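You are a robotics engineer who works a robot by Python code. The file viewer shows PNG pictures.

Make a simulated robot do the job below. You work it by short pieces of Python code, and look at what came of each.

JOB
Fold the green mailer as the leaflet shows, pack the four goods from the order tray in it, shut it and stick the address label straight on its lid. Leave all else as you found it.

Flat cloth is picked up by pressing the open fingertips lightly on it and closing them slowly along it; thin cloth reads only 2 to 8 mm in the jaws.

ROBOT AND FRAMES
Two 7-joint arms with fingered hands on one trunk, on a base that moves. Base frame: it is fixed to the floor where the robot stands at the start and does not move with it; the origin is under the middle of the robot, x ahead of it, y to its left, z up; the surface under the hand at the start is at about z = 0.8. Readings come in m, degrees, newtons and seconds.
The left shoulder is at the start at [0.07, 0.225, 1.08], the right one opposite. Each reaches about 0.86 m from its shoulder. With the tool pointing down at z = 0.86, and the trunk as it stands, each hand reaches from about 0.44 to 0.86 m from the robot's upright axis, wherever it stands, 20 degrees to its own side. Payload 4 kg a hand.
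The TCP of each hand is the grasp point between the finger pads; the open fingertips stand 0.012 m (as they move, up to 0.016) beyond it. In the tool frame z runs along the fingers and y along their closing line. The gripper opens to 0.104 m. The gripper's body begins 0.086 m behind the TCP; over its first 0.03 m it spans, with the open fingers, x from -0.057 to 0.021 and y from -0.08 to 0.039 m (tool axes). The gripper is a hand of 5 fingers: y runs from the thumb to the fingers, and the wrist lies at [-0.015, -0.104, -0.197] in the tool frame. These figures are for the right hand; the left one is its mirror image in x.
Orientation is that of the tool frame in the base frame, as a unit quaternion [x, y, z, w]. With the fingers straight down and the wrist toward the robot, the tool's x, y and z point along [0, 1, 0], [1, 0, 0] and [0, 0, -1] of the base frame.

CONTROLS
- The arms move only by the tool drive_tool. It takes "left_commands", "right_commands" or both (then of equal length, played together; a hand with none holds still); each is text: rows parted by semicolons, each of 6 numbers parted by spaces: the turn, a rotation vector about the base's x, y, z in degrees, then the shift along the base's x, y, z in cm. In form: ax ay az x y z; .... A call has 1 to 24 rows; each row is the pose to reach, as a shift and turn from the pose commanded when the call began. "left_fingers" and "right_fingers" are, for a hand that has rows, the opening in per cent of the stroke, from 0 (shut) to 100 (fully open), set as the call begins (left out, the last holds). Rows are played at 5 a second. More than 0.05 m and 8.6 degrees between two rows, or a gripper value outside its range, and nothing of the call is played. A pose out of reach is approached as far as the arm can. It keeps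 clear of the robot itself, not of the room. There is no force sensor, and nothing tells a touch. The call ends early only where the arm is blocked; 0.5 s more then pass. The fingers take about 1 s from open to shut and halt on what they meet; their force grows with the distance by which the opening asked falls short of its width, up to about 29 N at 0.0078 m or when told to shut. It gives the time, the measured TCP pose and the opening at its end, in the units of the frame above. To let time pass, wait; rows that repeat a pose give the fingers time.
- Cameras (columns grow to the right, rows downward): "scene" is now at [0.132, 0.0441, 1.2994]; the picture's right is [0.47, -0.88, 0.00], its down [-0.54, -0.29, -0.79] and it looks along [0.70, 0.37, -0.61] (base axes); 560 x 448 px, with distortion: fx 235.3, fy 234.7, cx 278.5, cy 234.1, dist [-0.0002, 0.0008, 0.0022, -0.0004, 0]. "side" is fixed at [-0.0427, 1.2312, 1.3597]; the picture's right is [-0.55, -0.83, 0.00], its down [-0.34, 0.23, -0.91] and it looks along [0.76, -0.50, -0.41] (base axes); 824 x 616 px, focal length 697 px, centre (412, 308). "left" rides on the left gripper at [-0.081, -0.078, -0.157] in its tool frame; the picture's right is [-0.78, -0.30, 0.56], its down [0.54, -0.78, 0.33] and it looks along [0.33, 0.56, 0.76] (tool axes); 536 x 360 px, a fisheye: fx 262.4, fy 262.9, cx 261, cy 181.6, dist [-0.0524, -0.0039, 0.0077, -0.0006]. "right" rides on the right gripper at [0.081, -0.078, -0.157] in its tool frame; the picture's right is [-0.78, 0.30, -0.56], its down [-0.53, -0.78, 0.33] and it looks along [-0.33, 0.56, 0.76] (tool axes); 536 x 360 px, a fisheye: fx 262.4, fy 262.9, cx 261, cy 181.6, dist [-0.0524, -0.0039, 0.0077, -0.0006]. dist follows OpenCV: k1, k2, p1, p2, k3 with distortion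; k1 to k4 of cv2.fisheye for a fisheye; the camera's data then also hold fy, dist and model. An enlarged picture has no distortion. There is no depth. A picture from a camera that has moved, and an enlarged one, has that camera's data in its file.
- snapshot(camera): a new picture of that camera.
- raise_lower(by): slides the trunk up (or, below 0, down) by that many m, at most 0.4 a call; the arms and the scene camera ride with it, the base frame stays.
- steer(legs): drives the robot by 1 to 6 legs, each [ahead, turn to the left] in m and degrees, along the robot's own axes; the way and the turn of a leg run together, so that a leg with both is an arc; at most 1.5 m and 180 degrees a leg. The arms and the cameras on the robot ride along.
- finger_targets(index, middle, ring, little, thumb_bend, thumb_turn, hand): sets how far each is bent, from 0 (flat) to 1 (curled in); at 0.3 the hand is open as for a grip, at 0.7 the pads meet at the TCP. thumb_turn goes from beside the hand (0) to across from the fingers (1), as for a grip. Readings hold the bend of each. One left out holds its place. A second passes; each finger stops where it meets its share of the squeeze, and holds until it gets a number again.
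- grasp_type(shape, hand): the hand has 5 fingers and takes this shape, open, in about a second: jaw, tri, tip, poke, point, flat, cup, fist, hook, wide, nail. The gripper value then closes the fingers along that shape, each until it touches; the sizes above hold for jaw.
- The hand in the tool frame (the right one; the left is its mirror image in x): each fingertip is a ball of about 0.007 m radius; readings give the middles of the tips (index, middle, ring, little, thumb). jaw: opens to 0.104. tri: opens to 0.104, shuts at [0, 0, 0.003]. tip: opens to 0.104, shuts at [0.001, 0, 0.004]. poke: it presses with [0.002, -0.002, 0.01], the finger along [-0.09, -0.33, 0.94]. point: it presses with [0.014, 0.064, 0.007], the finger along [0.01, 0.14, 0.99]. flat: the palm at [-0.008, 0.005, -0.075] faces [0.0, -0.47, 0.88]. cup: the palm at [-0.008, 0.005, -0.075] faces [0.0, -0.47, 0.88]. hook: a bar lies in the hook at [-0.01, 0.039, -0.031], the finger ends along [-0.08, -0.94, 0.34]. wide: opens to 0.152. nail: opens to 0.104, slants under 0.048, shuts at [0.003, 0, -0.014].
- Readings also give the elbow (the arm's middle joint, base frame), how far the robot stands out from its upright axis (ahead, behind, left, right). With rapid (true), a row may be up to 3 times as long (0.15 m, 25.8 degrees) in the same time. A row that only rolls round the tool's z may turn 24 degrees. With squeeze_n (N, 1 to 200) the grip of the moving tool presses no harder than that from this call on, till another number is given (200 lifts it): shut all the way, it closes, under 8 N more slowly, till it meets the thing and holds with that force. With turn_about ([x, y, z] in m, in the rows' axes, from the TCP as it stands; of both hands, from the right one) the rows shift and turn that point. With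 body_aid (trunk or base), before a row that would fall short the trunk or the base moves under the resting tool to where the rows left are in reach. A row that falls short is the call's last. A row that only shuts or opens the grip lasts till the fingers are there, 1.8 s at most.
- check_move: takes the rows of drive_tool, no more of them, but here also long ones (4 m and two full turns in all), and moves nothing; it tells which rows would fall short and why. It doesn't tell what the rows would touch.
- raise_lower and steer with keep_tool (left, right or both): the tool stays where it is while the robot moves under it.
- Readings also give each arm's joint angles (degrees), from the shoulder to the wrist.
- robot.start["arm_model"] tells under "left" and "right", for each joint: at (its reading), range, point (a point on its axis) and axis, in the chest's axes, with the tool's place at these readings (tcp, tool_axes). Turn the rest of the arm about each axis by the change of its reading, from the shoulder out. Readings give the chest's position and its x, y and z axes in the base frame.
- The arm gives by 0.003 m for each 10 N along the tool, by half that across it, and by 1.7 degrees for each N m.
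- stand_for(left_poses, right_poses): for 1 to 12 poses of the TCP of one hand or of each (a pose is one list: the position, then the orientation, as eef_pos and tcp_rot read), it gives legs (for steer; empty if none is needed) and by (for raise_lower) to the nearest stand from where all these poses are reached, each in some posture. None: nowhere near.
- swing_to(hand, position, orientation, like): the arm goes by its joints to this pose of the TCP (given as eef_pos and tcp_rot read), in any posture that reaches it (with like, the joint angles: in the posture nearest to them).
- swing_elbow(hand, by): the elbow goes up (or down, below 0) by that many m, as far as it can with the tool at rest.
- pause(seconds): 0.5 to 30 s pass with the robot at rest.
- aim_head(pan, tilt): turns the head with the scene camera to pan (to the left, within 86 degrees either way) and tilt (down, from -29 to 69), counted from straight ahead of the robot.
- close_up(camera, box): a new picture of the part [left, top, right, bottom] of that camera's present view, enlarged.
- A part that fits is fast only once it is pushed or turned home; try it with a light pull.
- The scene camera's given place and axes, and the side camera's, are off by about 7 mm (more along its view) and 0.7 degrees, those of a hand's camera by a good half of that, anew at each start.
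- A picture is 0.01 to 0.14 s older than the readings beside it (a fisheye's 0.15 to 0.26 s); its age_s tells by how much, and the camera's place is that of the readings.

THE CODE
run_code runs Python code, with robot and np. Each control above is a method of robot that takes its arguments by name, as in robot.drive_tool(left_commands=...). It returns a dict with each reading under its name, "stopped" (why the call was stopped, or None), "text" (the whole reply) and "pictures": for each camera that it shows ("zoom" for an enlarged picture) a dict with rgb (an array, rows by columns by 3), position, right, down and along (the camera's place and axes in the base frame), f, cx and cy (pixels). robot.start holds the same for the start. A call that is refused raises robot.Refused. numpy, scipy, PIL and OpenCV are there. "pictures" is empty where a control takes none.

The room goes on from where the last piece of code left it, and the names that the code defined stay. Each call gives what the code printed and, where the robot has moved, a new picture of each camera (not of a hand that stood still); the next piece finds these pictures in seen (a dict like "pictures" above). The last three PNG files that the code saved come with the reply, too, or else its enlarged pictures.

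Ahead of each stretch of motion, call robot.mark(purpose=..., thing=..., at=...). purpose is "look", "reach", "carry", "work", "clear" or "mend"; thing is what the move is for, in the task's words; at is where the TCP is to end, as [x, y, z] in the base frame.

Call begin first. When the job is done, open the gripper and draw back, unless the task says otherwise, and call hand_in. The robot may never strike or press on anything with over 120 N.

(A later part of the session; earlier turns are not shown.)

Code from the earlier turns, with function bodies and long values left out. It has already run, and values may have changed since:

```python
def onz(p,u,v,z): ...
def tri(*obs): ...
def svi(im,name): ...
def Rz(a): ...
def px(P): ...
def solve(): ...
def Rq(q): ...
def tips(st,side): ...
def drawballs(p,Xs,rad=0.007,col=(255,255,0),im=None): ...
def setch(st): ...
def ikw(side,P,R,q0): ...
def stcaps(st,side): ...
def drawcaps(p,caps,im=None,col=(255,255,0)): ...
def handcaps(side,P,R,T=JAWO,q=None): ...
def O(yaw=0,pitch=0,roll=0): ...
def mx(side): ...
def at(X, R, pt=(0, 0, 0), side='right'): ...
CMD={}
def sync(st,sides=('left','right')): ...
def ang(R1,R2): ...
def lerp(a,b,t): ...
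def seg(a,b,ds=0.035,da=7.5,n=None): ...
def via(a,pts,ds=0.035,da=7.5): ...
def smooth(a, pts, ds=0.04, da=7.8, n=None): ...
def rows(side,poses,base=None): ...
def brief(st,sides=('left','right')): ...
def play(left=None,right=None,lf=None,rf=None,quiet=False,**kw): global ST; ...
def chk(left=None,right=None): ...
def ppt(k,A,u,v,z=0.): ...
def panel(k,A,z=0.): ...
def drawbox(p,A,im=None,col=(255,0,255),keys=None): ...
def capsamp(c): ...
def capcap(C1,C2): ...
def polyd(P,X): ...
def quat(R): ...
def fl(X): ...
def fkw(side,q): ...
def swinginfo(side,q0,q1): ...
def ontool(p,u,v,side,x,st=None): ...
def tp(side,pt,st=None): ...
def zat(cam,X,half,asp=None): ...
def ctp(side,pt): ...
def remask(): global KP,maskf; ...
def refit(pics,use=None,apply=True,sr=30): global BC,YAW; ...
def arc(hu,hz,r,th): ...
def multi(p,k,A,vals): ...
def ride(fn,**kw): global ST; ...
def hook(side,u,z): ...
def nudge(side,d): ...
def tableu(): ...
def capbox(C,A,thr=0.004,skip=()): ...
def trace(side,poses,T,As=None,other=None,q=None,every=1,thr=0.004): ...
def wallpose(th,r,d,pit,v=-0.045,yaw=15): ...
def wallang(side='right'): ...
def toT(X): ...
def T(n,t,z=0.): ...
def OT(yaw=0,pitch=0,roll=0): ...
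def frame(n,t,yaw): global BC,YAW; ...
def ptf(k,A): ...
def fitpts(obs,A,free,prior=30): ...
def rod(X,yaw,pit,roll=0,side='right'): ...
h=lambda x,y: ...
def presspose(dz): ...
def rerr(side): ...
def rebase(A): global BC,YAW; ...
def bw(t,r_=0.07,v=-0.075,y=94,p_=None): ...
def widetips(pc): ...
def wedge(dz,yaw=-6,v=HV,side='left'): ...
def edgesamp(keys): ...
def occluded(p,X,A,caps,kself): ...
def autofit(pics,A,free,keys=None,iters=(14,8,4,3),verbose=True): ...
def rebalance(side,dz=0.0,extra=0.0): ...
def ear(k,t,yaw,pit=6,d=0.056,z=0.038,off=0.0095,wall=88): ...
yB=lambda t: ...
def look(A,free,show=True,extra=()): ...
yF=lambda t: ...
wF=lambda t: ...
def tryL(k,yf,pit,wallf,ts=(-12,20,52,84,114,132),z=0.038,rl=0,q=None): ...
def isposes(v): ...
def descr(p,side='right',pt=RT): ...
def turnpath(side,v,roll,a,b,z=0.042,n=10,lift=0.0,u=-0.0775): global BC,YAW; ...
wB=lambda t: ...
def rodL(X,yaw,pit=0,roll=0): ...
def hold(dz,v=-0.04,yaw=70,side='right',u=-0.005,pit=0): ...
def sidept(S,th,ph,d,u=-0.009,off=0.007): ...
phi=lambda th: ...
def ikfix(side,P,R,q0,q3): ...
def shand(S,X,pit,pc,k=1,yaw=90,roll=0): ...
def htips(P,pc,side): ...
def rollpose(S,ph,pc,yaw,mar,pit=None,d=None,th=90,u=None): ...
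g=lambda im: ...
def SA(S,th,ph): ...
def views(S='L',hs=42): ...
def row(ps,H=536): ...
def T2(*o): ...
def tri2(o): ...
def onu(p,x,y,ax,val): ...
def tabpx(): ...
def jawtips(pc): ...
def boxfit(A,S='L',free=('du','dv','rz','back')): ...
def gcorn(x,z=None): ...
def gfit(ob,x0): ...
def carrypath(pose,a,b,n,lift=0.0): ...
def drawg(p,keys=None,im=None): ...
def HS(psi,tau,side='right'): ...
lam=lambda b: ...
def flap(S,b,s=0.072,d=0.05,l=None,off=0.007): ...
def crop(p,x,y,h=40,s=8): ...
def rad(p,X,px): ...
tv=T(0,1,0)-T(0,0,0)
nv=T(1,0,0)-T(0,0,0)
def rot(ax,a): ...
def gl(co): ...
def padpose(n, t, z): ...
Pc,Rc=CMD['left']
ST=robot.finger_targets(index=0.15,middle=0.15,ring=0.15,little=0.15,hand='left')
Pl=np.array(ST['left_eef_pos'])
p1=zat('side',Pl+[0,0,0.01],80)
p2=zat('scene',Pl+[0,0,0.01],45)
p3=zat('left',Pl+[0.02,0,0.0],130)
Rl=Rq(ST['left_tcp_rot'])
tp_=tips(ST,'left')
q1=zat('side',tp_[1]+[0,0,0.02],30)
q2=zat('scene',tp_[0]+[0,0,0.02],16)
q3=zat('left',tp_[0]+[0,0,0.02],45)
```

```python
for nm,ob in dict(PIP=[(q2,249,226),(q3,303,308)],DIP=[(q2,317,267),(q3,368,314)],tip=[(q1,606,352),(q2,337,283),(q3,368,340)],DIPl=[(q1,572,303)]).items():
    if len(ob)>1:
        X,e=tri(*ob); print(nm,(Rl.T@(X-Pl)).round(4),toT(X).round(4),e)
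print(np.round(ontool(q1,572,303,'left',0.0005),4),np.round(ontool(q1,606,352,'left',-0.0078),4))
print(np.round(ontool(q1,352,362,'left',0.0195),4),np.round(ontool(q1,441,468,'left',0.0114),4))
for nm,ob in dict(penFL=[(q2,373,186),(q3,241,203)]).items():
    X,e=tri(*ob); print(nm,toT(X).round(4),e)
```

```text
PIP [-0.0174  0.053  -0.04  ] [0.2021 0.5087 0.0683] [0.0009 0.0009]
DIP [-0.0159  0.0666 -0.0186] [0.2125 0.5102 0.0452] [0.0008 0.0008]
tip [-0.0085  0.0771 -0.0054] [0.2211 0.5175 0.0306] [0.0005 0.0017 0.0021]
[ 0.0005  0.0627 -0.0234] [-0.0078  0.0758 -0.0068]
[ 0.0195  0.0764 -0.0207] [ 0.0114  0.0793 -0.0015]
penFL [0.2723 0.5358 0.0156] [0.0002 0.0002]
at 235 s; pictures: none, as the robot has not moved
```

```python
for nm,ob in dict(bFR=[(p1,696,421),(p2,394,308),(p3,467,308)],bFL=[(p2,303,303),(p3,349,356)],bNL=[(p2,274,343),(p3,384,435)]).items():
    X,e=tri(*ob); print(nm,toT(X).round(4),e)
PY=3.7
def Rpad(p): return Rz(PY)@rot(tv,p)@OT(0,0)
Rp=Rpad(4.5); W88=widetips(88); print(W88.round(4))
mt=W88[1]*[-1,1,1]
hov=(T(0.228,0.546,0.024)-Rp@mt,Rp)
print(toT(hov[0]),toT(CMD['left'][0]),[toT(hov[0]+Rp@(w*[-1,1,1])).round(4) for w in W88])
robot.mark(purpose='mend',thing='practice pad',at=hov[0].tolist())
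mid=lerp(CMD['left'],hov,0.5); mid=(mid[0]+[0,0,0.004],mid[1])
play(left=[lerp(CMD['left'],mid,0.5),mid,lerp(mid,hov,0.5),hov],lf=88)
print(ST['left_shape'],ST['left_fingertips'],[toT(x).round(4) for x in tips(ST,'left')])
Pl=np.array(ST['left_eef_pos']);Rl=Rq(ST['left_tcp_rot'])
tp_=tips(ST,'left')
q1=zat('side',tp_[1]+[0,0,0.02],30); q2=zat('scene',tp_[0]+[0,0,0.02],16); q3=zat('left',tp_[0]+[0,0,0.02],45)
svi(g(q1['rgb']),'a.png');svi(g(q2['rgb']),'b.png');svi(g(q3['rgb']),'c.png')
```

```text
bFR [0.1045 0.4617 0.0112] [0.0015 0.0014 0.0019]
bFL [0.1063 0.5158 0.0152] [0.001 0.001]
bNL [0.0729 0.5154 0.0199] [0.0005 0.0005]
[[ 0.0061  0.073  -0.0052]
 [-0.0112  0.0736 -0.0037]
 [-0.028   0.0723 -0.0064]
 [-0.0442  0.0677 -0.0253]
 [ 0.     -0.0744 -0.0062]]
[0.1552 0.53   0.0261] [0.1445 0.5255 0.0363] [array([0.2287, 0.5286, 0.0255]), array([0.228, 0.546, 0.024]), array([0.2258, 0.5626, 0.0268]), array([0.2218, 0.5786, 0.046 ]), array([0.0817, 0.5253, 0.0381])]
left B [-0.0673  0.5237  0.0253] err mm [-1.8 -0.2 -0.8] ang 0.4 w 0.1346 q [ 44  57 -38  60  66 -55  -3] bend [0.22, 0.22, 0.2, 0.13, 0.0, 1.0]
wide [[-0.006, 0.0726, -0.0068], [0.0105, 0.0739, -0.0062], [0.0279, 0.0743, -0.0088], [0.0437, 0.0689, -0.0274], [0.0003, -0.0736, -0.0074]] [array([0.2266, 0.529 , 0.0267]), array([0.2268, 0.5455, 0.0259]), array([0.2262, 0.563 , 0.0284]), array([0.2211, 0.5785, 0.0473]), array([0.0808, 0.5257, 0.0382])]
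at 237 s; pictures: scene, left, side, a.png, b.png, c.png
```

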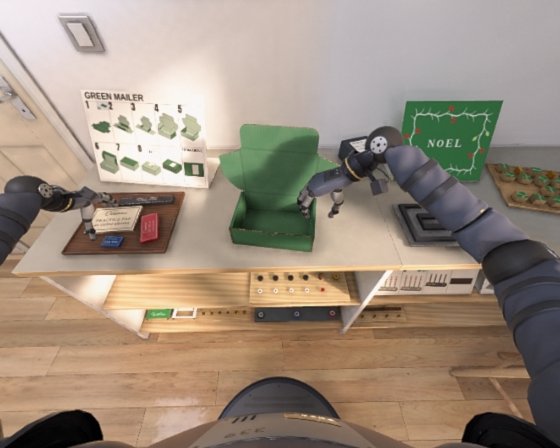

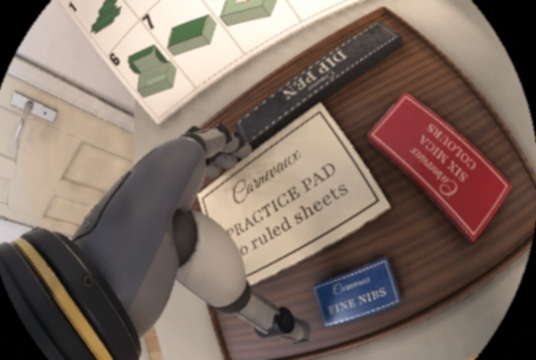

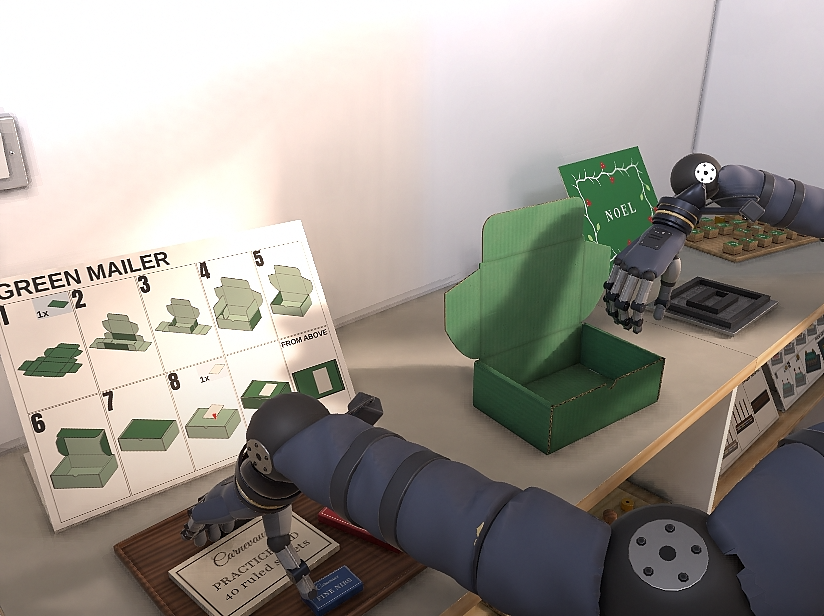

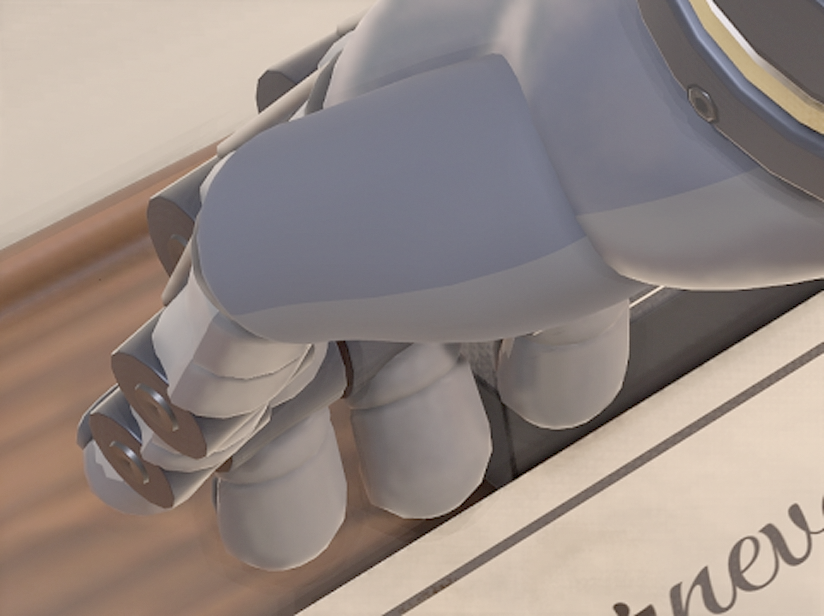

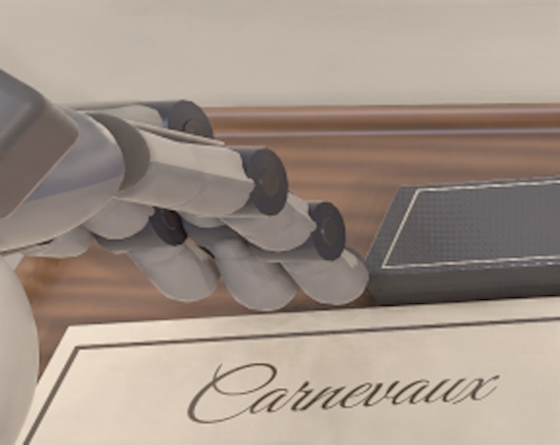

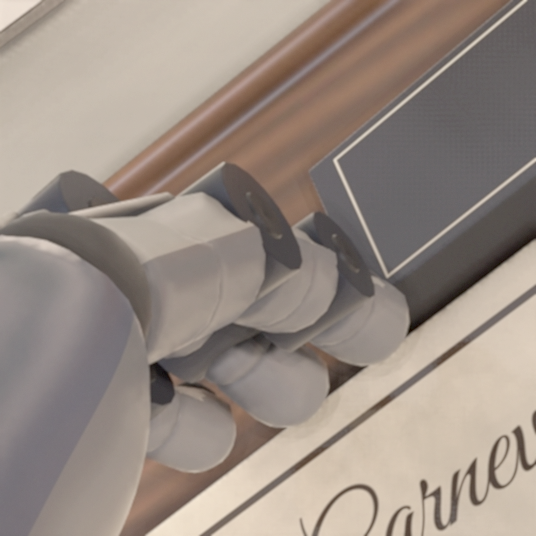

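```python
for nm,ob in dict(PIP=[(q2,268,181),(q3,262,213)],DIP=[(q2,329,230),(q3,344,247)],tip=[(q1,564,368),(q2,337,277),(q3,368,325)],mtip=[(q1,425,452),(q2,263,281),(q3,286,385)],rtip=[(q1,282,508),(q2,186,273),(q3,196,432)],penNLline=[(q2,385,267),(q3,389,276)],penFLline=[(q2,418,191),(q3,334,159)]).items():
    X,e=tri(*ob); print(nm,(Rl.T@(X-Pl)).round(4),toT(X).round(4),e)
print('pad far edge',[toT(onz(*o_,0.813)).round(4) for o_ in [(q1,823,278),(q1,296,615),(q2,70,326),(q2,559,296),(q3,535,241),(q3,146,535)]])
print('pen base corner',toT(onz(q1,514,478,0.805)).round(4))
```

```text
PIP [-0.019   0.0589 -0.0488] [0.217  0.5155 0.0697] [0.0003 0.0003]
DIP [-0.0169  0.0697 -0.0259] [0.2259 0.5181 0.046 ] [0.0005 0.0005]
tip [-0.0067  0.0753 -0.0064] [0.2293 0.5285 0.0261] [0.0002 0.0004 0.0005]
mtip [ 0.0106  0.0757 -0.0063] [0.2286 0.5457 0.0259] [0.0001 0.0004 0.0004]
rtip [ 0.0271  0.0764 -0.0095] [0.2284 0.5623 0.029 ] [0.0001 0.0004 0.0003]
penNLline [-0.0102  0.0872  0.0005] [0.2409 0.5257 0.0183] [0.0001 0.0001]
penFLline [-0.0093  0.1149 -0.0015] [0.2685 0.5284 0.0182] [0.0004 0.0004]
pad far edge [array([0.2397, 0.4914, 0.01  ]), array([0.2332, 0.5607, 0.01  ]), array([0.2305, 0.6023, 0.01  ]), array([0.2387, 0.4867, 0.01  ]), array([0.2367, 0.5034, 0.01  ]), array([0.2303, 0.5914, 0.01  ])]
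pen base corner [0.244  0.5293 0.002 ]
at 237 s; pictures: none, as the robot has not moved
```

```python
it=np.array([-0.0063,0.0742,-0.0066])
def ip(n,z,t=0.527): return (T(n,t,z)-Rp@it,Rp)
Lp=[ip(0.2295,0.0215),ip(0.237,0.0195),ip(0.243,0.0175),ip(0.247,0.013),ip(0.245,0.0097)]
print(toT(Lp[-1][0]+Rp@np.array([0,-0.049,0.0027])),toT(Lp[-1][0]+Rp@np.array([0.011,0.0745,-0.0062])))
robot.mark(purpose='reach',thing='practice pad',at=Lp[-1][0].tolist())
play(left=Lp)
print(ST['left_fingertips'],[toT(x).round(4) for x in tips(ST,'left')])
Pl=np.array(ST['left_eef_pos']);Rl=Rq(ST['left_tcp_rot'])
tp_=tips(ST,'left')
q1=zat('side',tp_[1]+[0,0,0.01],30); q2=zat('scene',tp_[0]+[0,0,0.01],16); q3=zat('left',tp_[0]+[0,0,0.01],45)
svi(row([q1,q2,q3],536),'a.png')
```

```text
[0.1213 0.5253 0.0101] [0.2442 0.5443 0.0093]
left B [-0.0508  0.5236  0.0107] err mm [-0.4 -1.   1.8] ang 0.3 w 0.1347 q [ 46  53 -38  54  65 -54  -6] bend [0.22, 0.21, 0.2, 0.13, 0.0, 1.0]
[[-0.006, 0.0726, -0.0068], [0.0107, 0.0749, -0.007], [0.0279, 0.0743, -0.0088], [0.0437, 0.0689, -0.0274], [0.0001, -0.0753, -0.0074]] [array([0.2429, 0.5261, 0.0121]), array([0.2442, 0.5429, 0.0121]), array([0.2426, 0.56  , 0.0139]), array([0.2377, 0.5756, 0.0328]), array([0.0953, 0.523 , 0.0237])]
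at 238 s; pictures: scene, left, side, a.png
```

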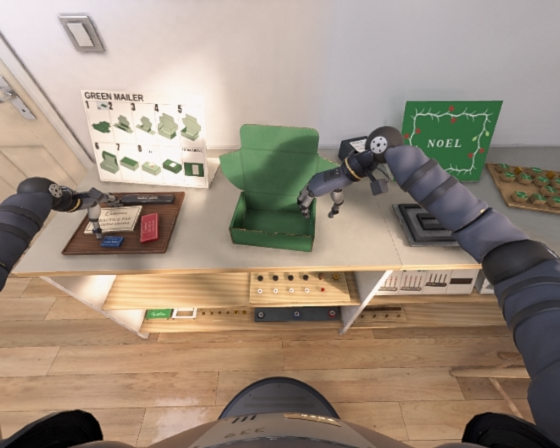

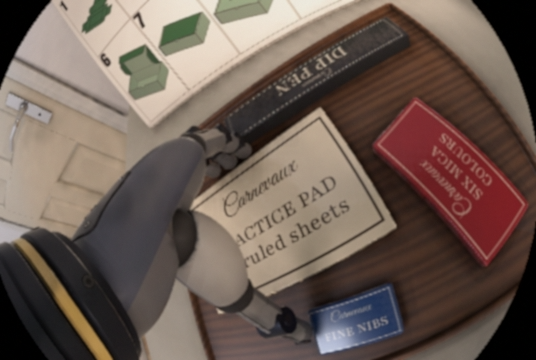

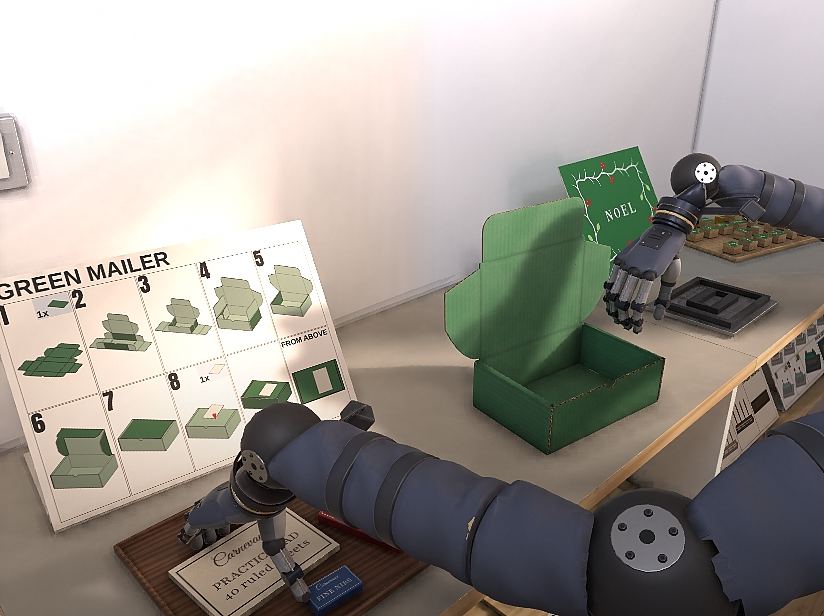

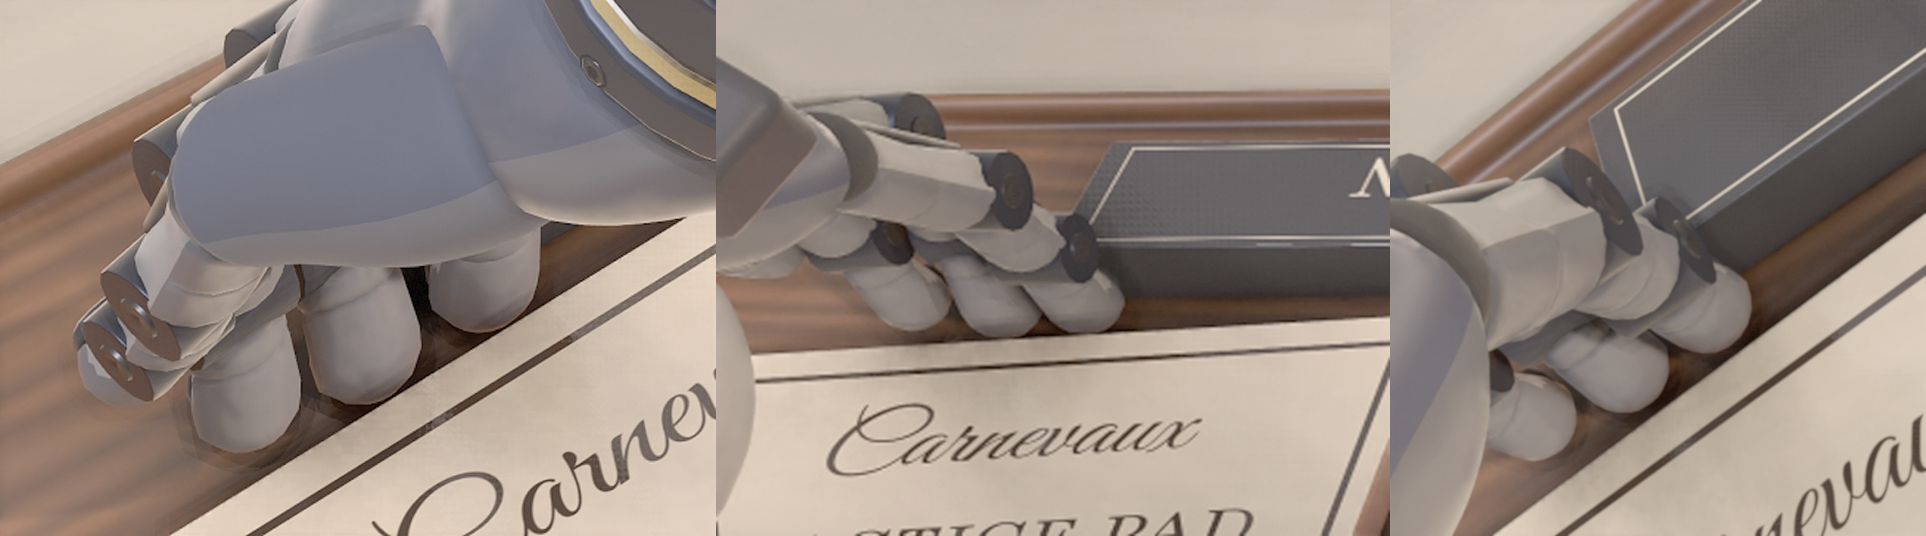

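```python
for nm,ob in dict(tip=[(q1,555,320),(q2,306,247),(q3,315,308)],mtip=[(q1,420,401),(q2,236,250),(q3,232,368)],rtip=[(q1,283,458),(q2,165,245),(q3,147,420)]).items():
    X,e=tri(*ob); print(nm,(Rl.T@(X-Pl)).round(4),toT(X).round(4),e)
print(63*np.linalg.norm(tp_[1]-np.array(q1['position']))/q1['f'])
p1=zat('side',T(0.18,0.524,0.01),80); p2=zat('scene',T(0.18,0.524,0.01),40); p3=zat('left',T(0.17,0.50,0.01),130)
svi(p1['rgb'],'a.png');svi(p2['rgb'],'b.png');svi(p3['rgb'],'c.png')
```

```text
tip [-0.0049  0.0744 -0.0061] [0.2445 0.5272 0.0113] [0.0003 0.0008 0.0007]
mtip [ 0.0122  0.0749 -0.006 ] [0.244  0.5444 0.0111] [0.0004 0.0008 0.0007]
rtip [ 0.0284  0.0753 -0.0084] [0.2435 0.5606 0.0134] [0.0002 0.0011 0.0011]
0.007585442151869678
at 238 s; pictures: a.png, b.png, c.png
```

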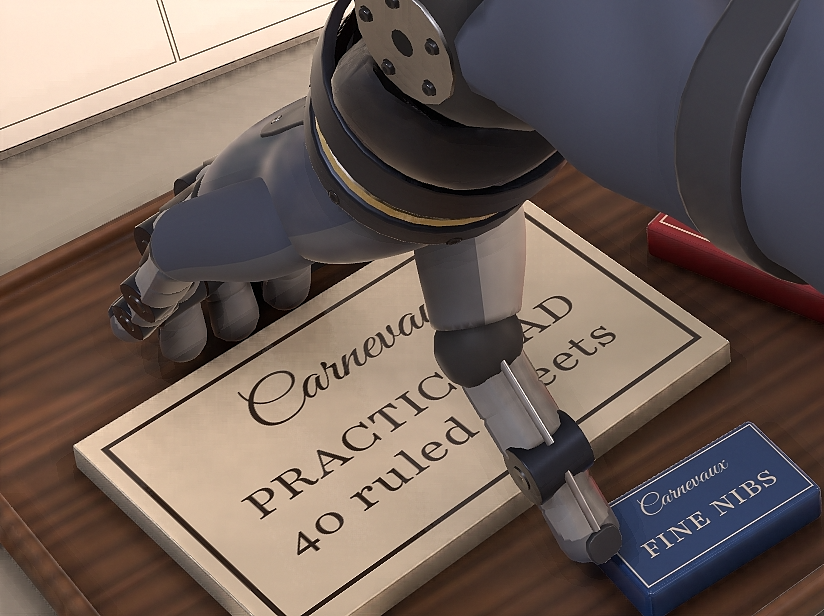

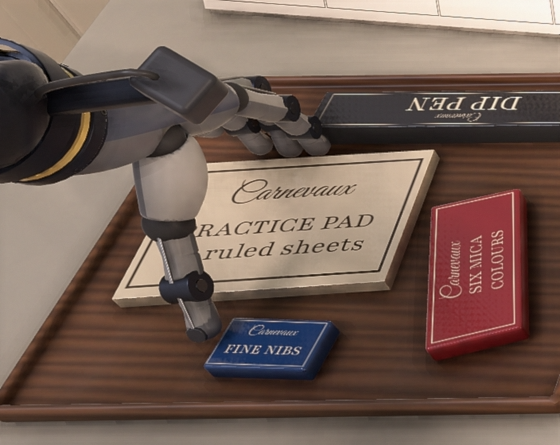

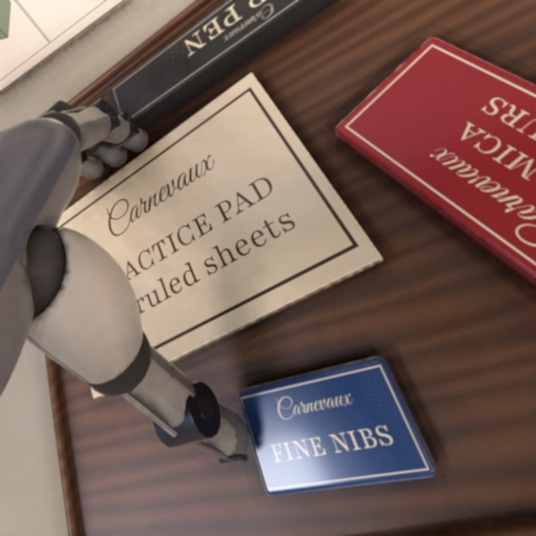

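```python
for nm,ob in dict(NR=[(p1,700,336),(p2,379,273),(p3,357,246)],FR=[(p1,526,215),(p2,423,160),(p3,251,88)],NRo=[(p1,729,341),(p2,387,283),(p3,382,259)],FRo=[(p1,529,201),(p2,435,150),(p3,252,73)],bFR=[(p1,749,427),(p2,325,324),(p3,380,365)],thumb=[(p1,587,531),(p2,203,322),(p3,226,436)]).items():
    X,e=tri(*ob); print(nm,toT(X).round(4),e, [toT(tri(ob[i],ob[j])[0])[2].round(4) for i,j in ((0,1),(0,2),(1,2))])
```

```text
NR [0.1402 0.4514 0.0121] [0.0014 0.0004 0.0014] [np.float64(0.0113), np.float64(0.0129), np.float64(0.013)]
FR [0.2278 0.4562 0.0108] [0.0043 0.0022 0.0022] [np.float64(0.0106), np.float64(0.0082), np.float64(0.0122)]
NRo [0.1334 0.4458 0.0109] [0.0018 0.0011 0.002 ] [np.float64(0.0096), np.float64(0.013), np.float64(0.0117)]
FRo [0.2347 0.4515 0.0108] [0.0059 0.0032 0.0028] [np.float64(0.0105), np.float64(0.0087), np.float64(0.0116)]
bFR [0.101  0.4648 0.0153] [0.0015 0.0007 0.0017] [np.float64(0.0143), np.float64(0.0149), np.float64(0.0175)]
thumb [0.0948 0.5235 0.0249] [0.0013 0.002  0.0018] [np.float64(0.0234), np.float64(0.0246), np.float64(0.0288)]
at 238 s; pictures: none, as the robot has not moved
```

```python
robot.mark(purpose='reach',thing='practice pad',at=CMD['left'][0].tolist())
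play(left=[CMD['left']],lf=0,squeeze_n=12)
print(ST['left_fingertips'],[toT(x).round(4) for x in tips(ST,'left')])
p1=zat('side',T(0.18,0.524,0.02),80); p2=zat('scene',T(0.18,0.524,0.02),40); p3=zat('left',T(0.17,0.52,0.01),130)
svi(p1['rgb'],'a.png');svi(p2['rgb'],'b.png');svi(p3['rgb'],'c.png')
```

```text
left B [-0.0473  0.5237  0.0154] err mm [ 3.1 -0.9  6.5] ang 1.6 w 0.1083 q [ 46  53 -38  54  65 -53  -6] bend [0.3, 0.26, 0.34, 0.47, 0.3, 0.97]
[[-0.006, 0.0619, 0.0012], [0.011, 0.066, 0.002], [0.0289, 0.0538, 0.0011], [0.0415, 0.0364, -0.0108], [-0.0002, -0.0614, 0.0016]] [array([0.2352, 0.5249, 0.011 ]), array([0.2382, 0.5422, 0.01  ]), array([0.225 , 0.5593, 0.0115]), array([0.2075, 0.5708, 0.0242]), array([0.112 , 0.5231, 0.017 ])]
at 240 s; pictures: scene, left, side, a.png, b.png, c.png
```

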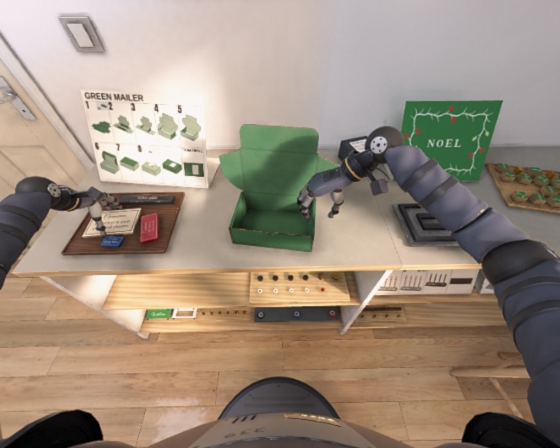

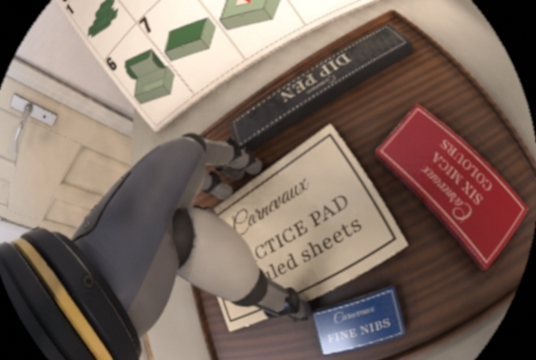

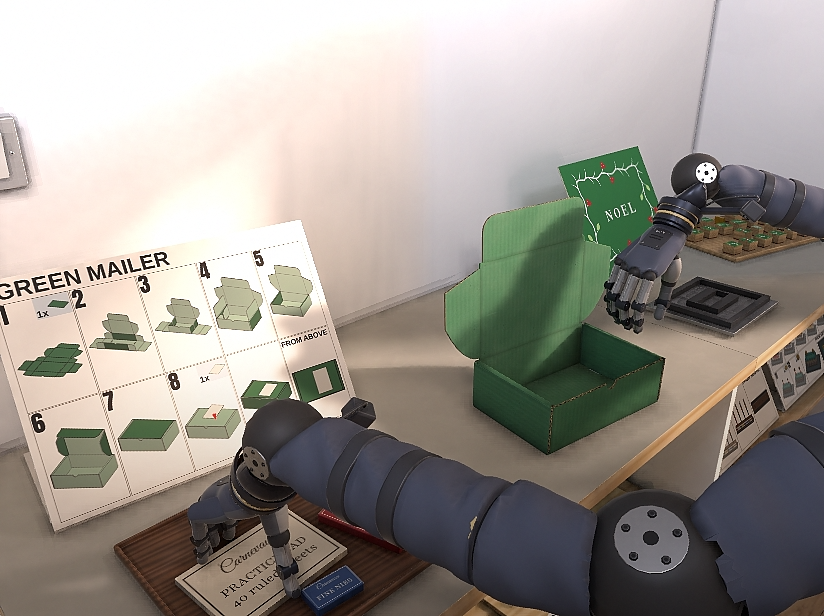

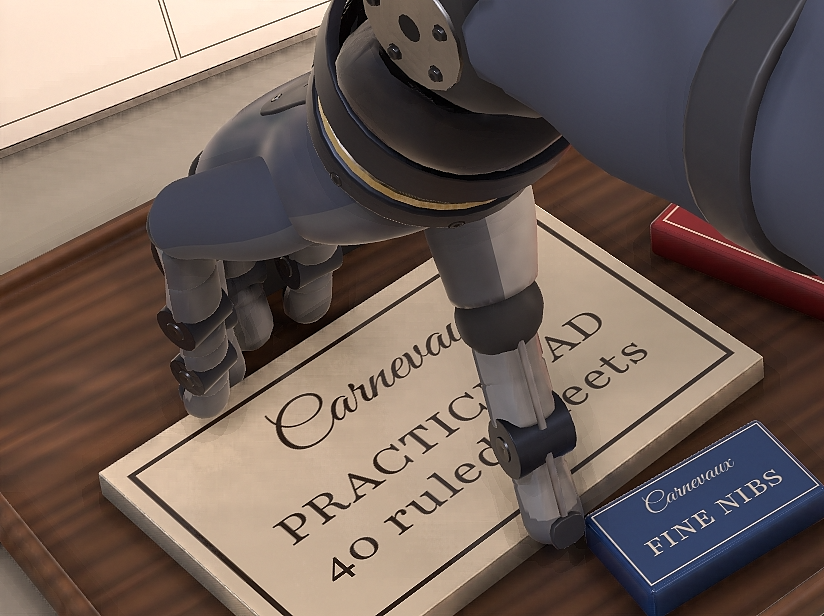

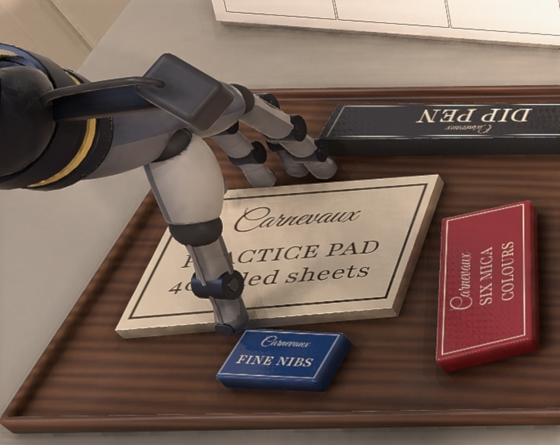

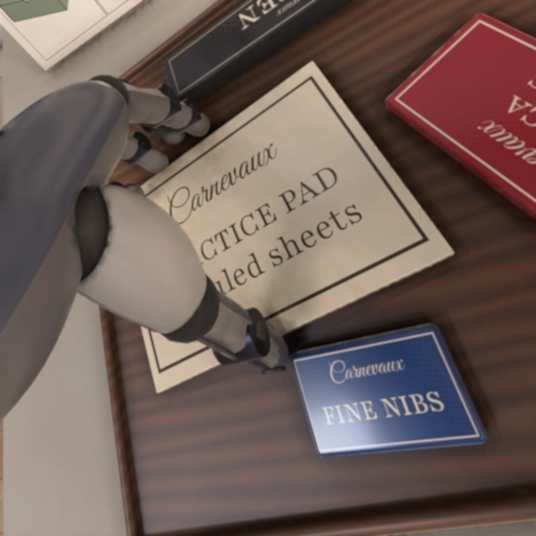

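```python
Pc,Rc=CMD['left']
PY=4.5
Rp=Rpad(1.8)
up=(T(0.166,0.528,0.034),Rp)
robot.mark(purpose='mend',thing='practice pad',at=up[0].tolist())
play(left=[(Pc+[0,0,0.006],Rc),lerp((Pc,Rc),up,0.7),up],lf=78)
play(left=[up],lf=60)
print(ST['left_fingertips'])
ST=robot.finger_targets(index=0.19,middle=0.2,ring=0.17,little=0.17,hand='left')
print(ST['left_fingertips'],ST['left_bend'],[toT(x).round(4) for x in tips(ST,'left')])
Pl=np.array(ST['left_eef_pos']);Rl=Rq(ST['left_tcp_rot'])
p1=zat('side',T(0.175,0.524,0.025),80); p2=zat('scene',T(0.175,0.524,0.025),40); p3=zat('left',T(0.17,0.52,0.02),130)
svi(p1['rgb'],'a.png');svi(p2['rgb'],'b.png');svi(p3['rgb'],'c.png')
```

```text
left B [-0.0537  0.5233  0.0348] err mm [ 0.9 -0.2  0.8] ang 0.2 w 0.1175 q [ 44  57 -37  61  65 -53  -1] bend [0.27, 0.26, 0.25, 0.23, 0.09, 0.97]
left B [-0.054   0.5233  0.035 ] err mm [ 0.6 -0.2  1. ] ang 0.2 w 0.0929 q [ 44  57 -37  61  65 -53  -1] bend [0.35, 0.34, 0.35, 0.38, 0.34, 0.98]
[[-0.0067, 0.0503, 0.0048], [0.0105, 0.0525, 0.0041], [0.0281, 0.0531, 0.0], [0.0418, 0.0497, -0.0151], [0.0, -0.0522, 0.0041]]
[[-0.0069, 0.0653, 0.0], [0.0107, 0.0721, 0.0007], [0.0289, 0.0731, -0.0053], [0.0448, 0.0606, -0.021], [0.0001, -0.0548, 0.0031]] [0.25, 0.22, 0.21, 0.26, 0.32, 0.98] [array([0.2321, 0.5259, 0.033 ]), array([0.2375, 0.5439, 0.0321]), array([0.2373, 0.5622, 0.038 ]), array([0.2241, 0.5772, 0.054 ]), array([0.1118, 0.5235, 0.0336])]
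at 244 s; pictures: scene, left, side, a.png, b.png, c.png
```

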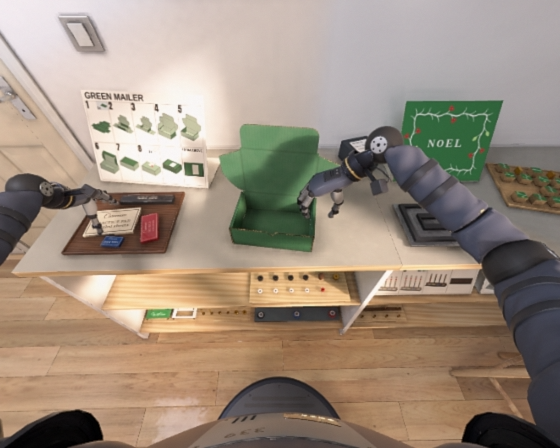

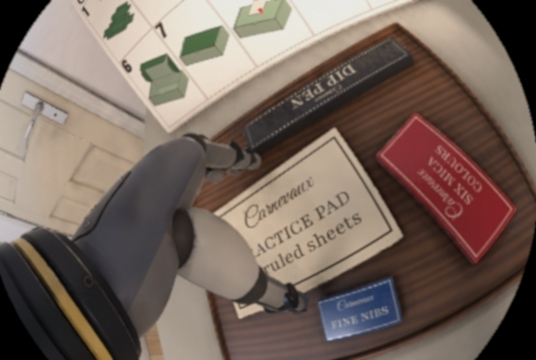

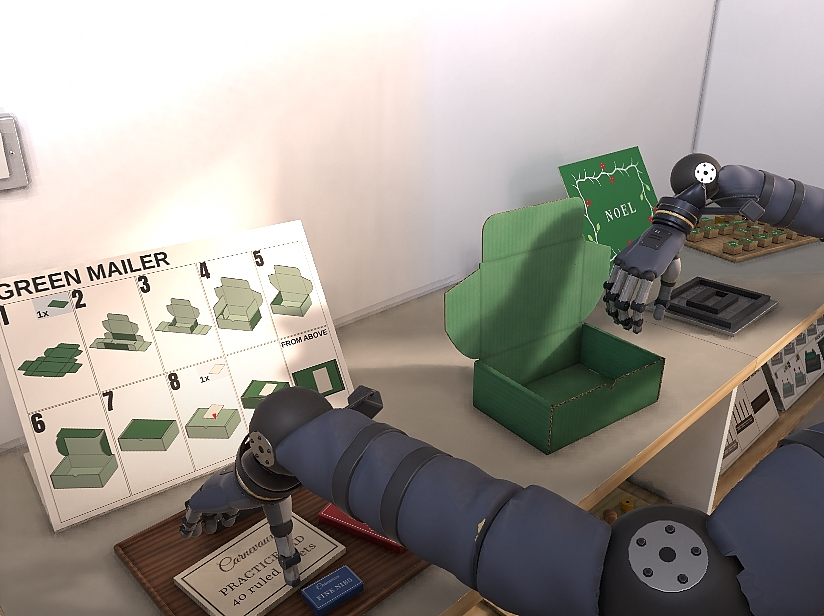

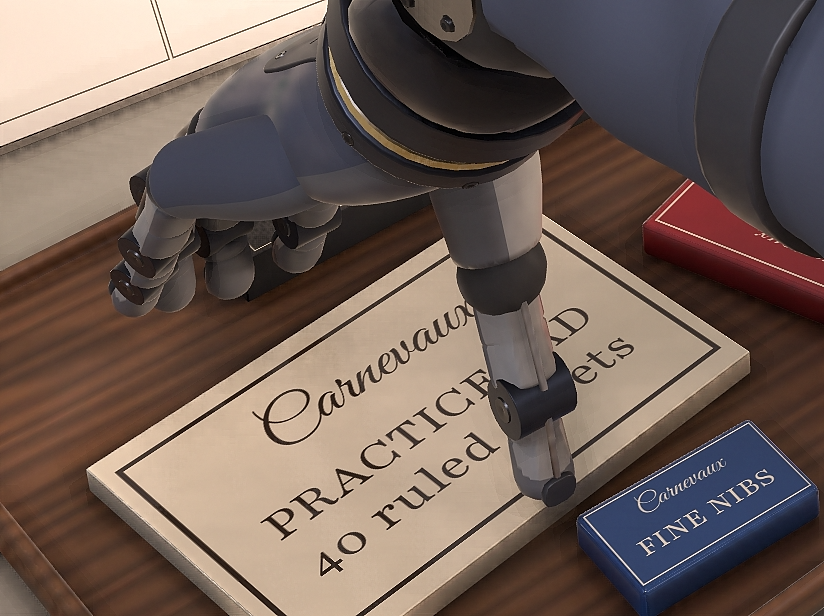

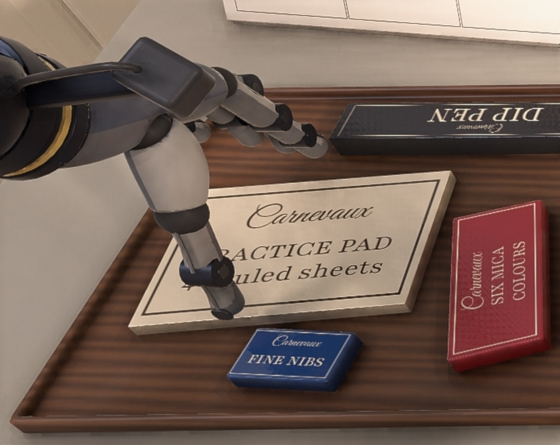

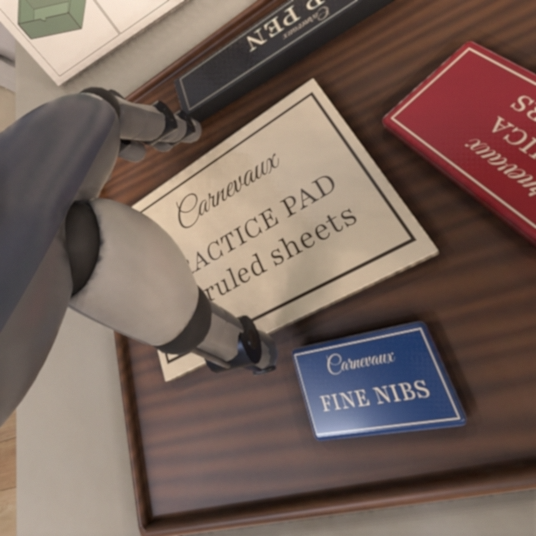

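```python
for nm,ob in dict(tMCP=[(p1,502,275),(p2,182,219),(p3,185,322)],tIP=[(p1,535,395),(p2,207,272),(p3,237,342)],tTip=[(p1,541,472),(p2,225,302),(p3,257,350)]).items():
    X,e=tri(*ob); print(nm,(Rl.T@(X-Pl)).round(4),toT(X).round(4),e)
for nm,ob in dict(NR=[(p1,749,352),(p2,406,305),(p3,438,251)],FR=[(p1,545,212),(p2,451,170),(p3,313,79)],FL=[(p1,86,470)],NL=[(p2,128,326),(p3,165,381)],bFL=[(p1,578,513),(p2,255,329),(p3,292,349)]).items():
    if len(ob)>1: X,e=tri(*ob); print(nm,toT(X).round(4),e)
    print('   ',[toT(onz(*o_,0.8145)).round(4) for o_ in ob])
robot.mark(purpose='mend',thing='practice pad',at=list(ST['left_eef_pos']))
ST=robot.finger_targets(index=0.16,hand='left')
print(ST['left_fingertips'],ST['left_bend'],[toT(x).round(4) for x in tips(ST,'left')])
tp_=tips(ST,'left')
q1=zat('side',tp_[1]+[0,0,0.015],30); q2=zat('scene',tp_[0]+[0,0,0.015],16); q3=zat('left',tp_[0]+[0,0,0.015],45)
svi(g(q1['rgb']),'a.png');svi(g(q2['rgb']),'b.png');svi(g(q3['rgb']),'c.png')
```

```text
tMCP [-0.003  -0.0451 -0.0501] [0.1234 0.5215 0.0864] [0.0024 0.0009 0.0024]
tIP [-0.0015 -0.0534 -0.0182] [0.114  0.5221 0.0548] [0.0008 0.0005 0.0013]
tTip [ 0.0014 -0.0558  0.0035] [0.1107 0.5248 0.0332] [0.0006 0.0008 0.001 ]
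NR [0.1257 0.444  0.0108] [0.0011 0.0004 0.0011]
    [array([0.1259, 0.4451, 0.0115]), array([0.1253, 0.4431, 0.0115]), array([0.1246, 0.4436, 0.0115])]
FR [0.2252 0.4516 0.0122] [0.0071 0.0036 0.0039]
    [array([0.2161, 0.4522, 0.0115]), array([0.2309, 0.4538, 0.0115]), array([0.2297, 0.4538, 0.0115])]
    [array([0.2165, 0.602 , 0.0115])]
NL [0.1105 0.5891 0.0151] [0.0009 0.0009]
    [array([0.1131, 0.5916, 0.0115]), array([0.1105, 0.593 , 0.0115])]
bFL [0.1072 0.5169 0.0152] [0.0008 0.0003 0.0007]
    [array([0.1112, 0.5153, 0.0115]), array([0.1097, 0.5204, 0.0115]), array([0.1069, 0.5178, 0.0115])]
[[-0.008, 0.0776, -0.0068], [0.0116, 0.0759, -0.0001], [0.0289, 0.077, -0.0076], [0.0472, 0.0653, -0.0258], [0.0001, -0.0548, 0.0031]] [0.15, 0.2, 0.17, 0.18, 0.33, 0.99] [array([0.2447, 0.5258, 0.0395]), array([0.2413, 0.5451, 0.0328]), array([0.2413, 0.5625, 0.0402]), array([0.2287, 0.58  , 0.0587]), array([0.1118, 0.5235, 0.0336])]
at 245 s; pictures: scene, left, side, a.png, b.png, c.png
```

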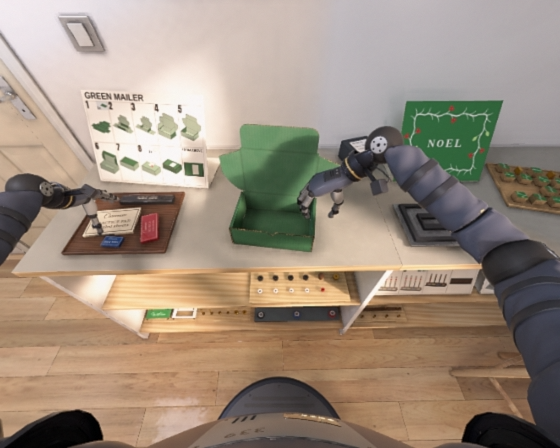

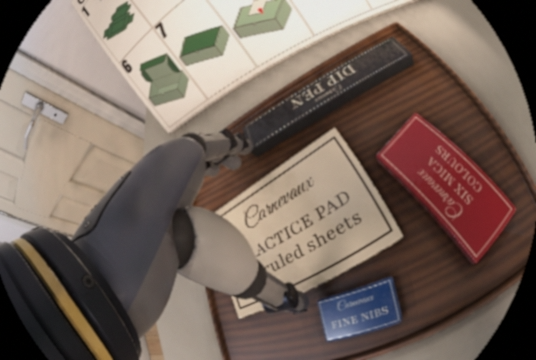

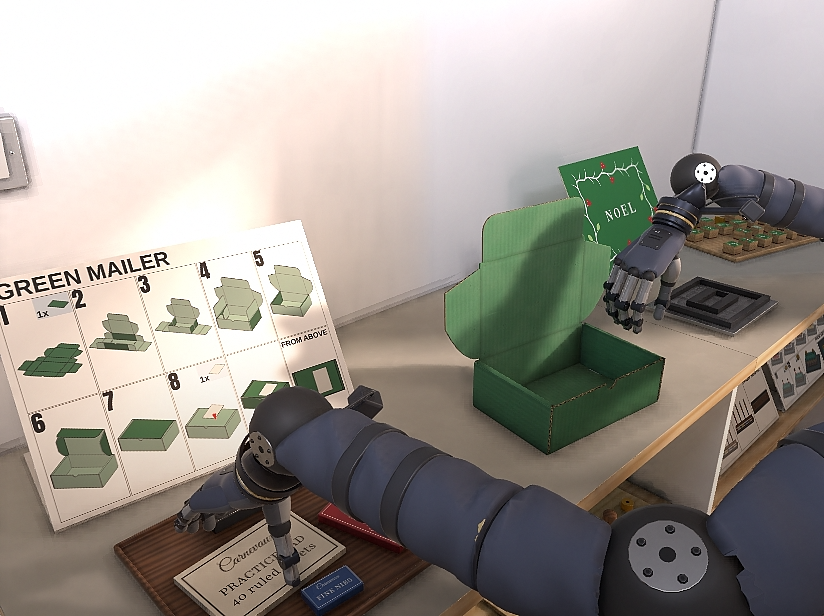

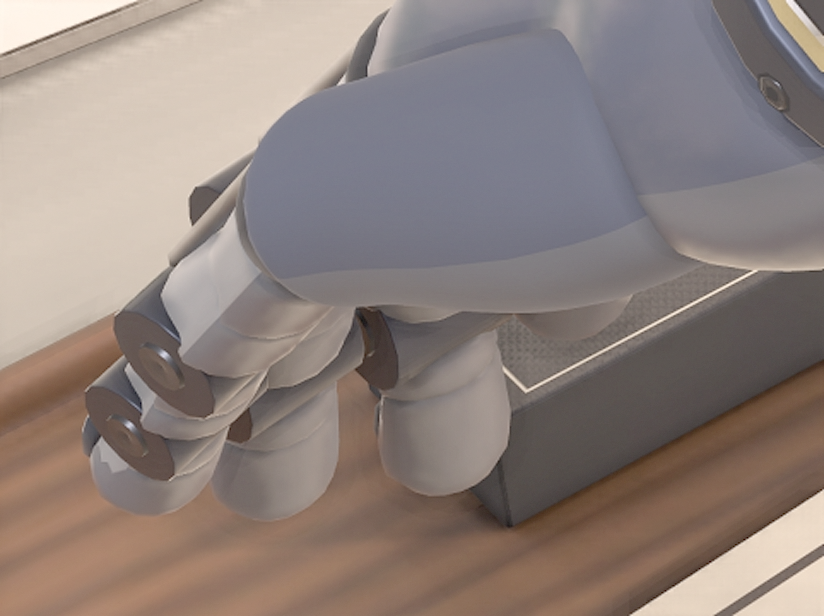

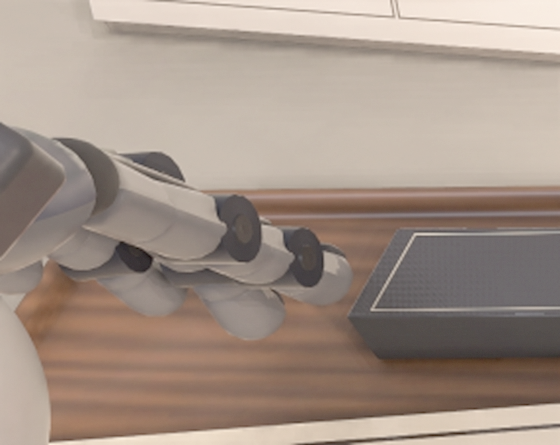

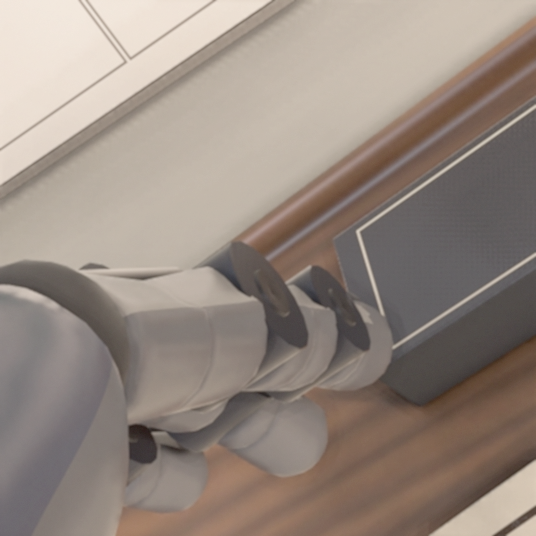

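```python
PY=5.2
dn=Rz(PY)@nv; dt=Rz(PY)@tv
Rp=rot(dn,7)@Rz(PY)@rot(tv,1.3)@OT(0,0)
tt=np.array([0.0005,-0.0553,0.0033])
C_=T(0.171,0.523,0)
def thp(gap,off,z): return (C_-(0.0525+0.008+gap)*dn+off*dt+[0,0,z]-Rp@tt,Rp)
Lp=[lerp(CMD['left'],thp(0.003,0.013,0.024),0.5),thp(0.003,0.013,0.024),thp(0.003,0.012,0.015),thp(0.002,0.006,0.0125),thp(0.001,0.004,0.0103)]
for w in ([0.0005,-0.0553,0.0033],[0.011,0.066,0.0026],[-0.007,0.0655,0.0],[0.0116,0.0759,-0.0001],[-0.008,0.0776,-0.0068]): print(toT(Lp[-1][0]+Rp@np.array(w)).round(4))
robot.mark(purpose='reach',thing='practice pad',at=Lp[-1][0].tolist())
play(left=Lp)
print(ST['left_fingertips'],[toT(x).round(4) for x in tips(ST,'left')])
p1=zat('side',T(0.175,0.524,0.02),80); p2=zat('scene',T(0.175,0.524,0.02),40); p3=zat('left',T(0.17,0.52,0.01),130)
svi(row([p1,p2,p3],536),'a.png')
```

```text
[0.1094 0.5214 0.0103]
[0.2292 0.543  0.0095]
[0.2304 0.5249 0.0099]
[0.2391 0.5442 0.0121]
[0.2428 0.5242 0.0163]
left B [-0.0574  0.5212  0.0124] err mm [-1.7  0.2  0.1] ang 0.5 w 0.118 q [ 42  56 -40  65  54 -51   6] bend [0.15, 0.2, 0.17, 0.18, 0.33, 1.0]
[[-0.008, 0.0776, -0.0068], [0.0116, 0.0759, -0.0001], [0.0289, 0.077, -0.0076], [0.0472, 0.0653, -0.0258], [0.0001, -0.0548, 0.0031]] [array([0.2411, 0.5247, 0.0168]), array([0.2374, 0.5447, 0.0124]), array([0.2372, 0.561 , 0.0218]), array([0.2244, 0.576 , 0.0422]), array([0.1082, 0.5214, 0.0104])]
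at 246 s; pictures: scene, left, side, a.png
```

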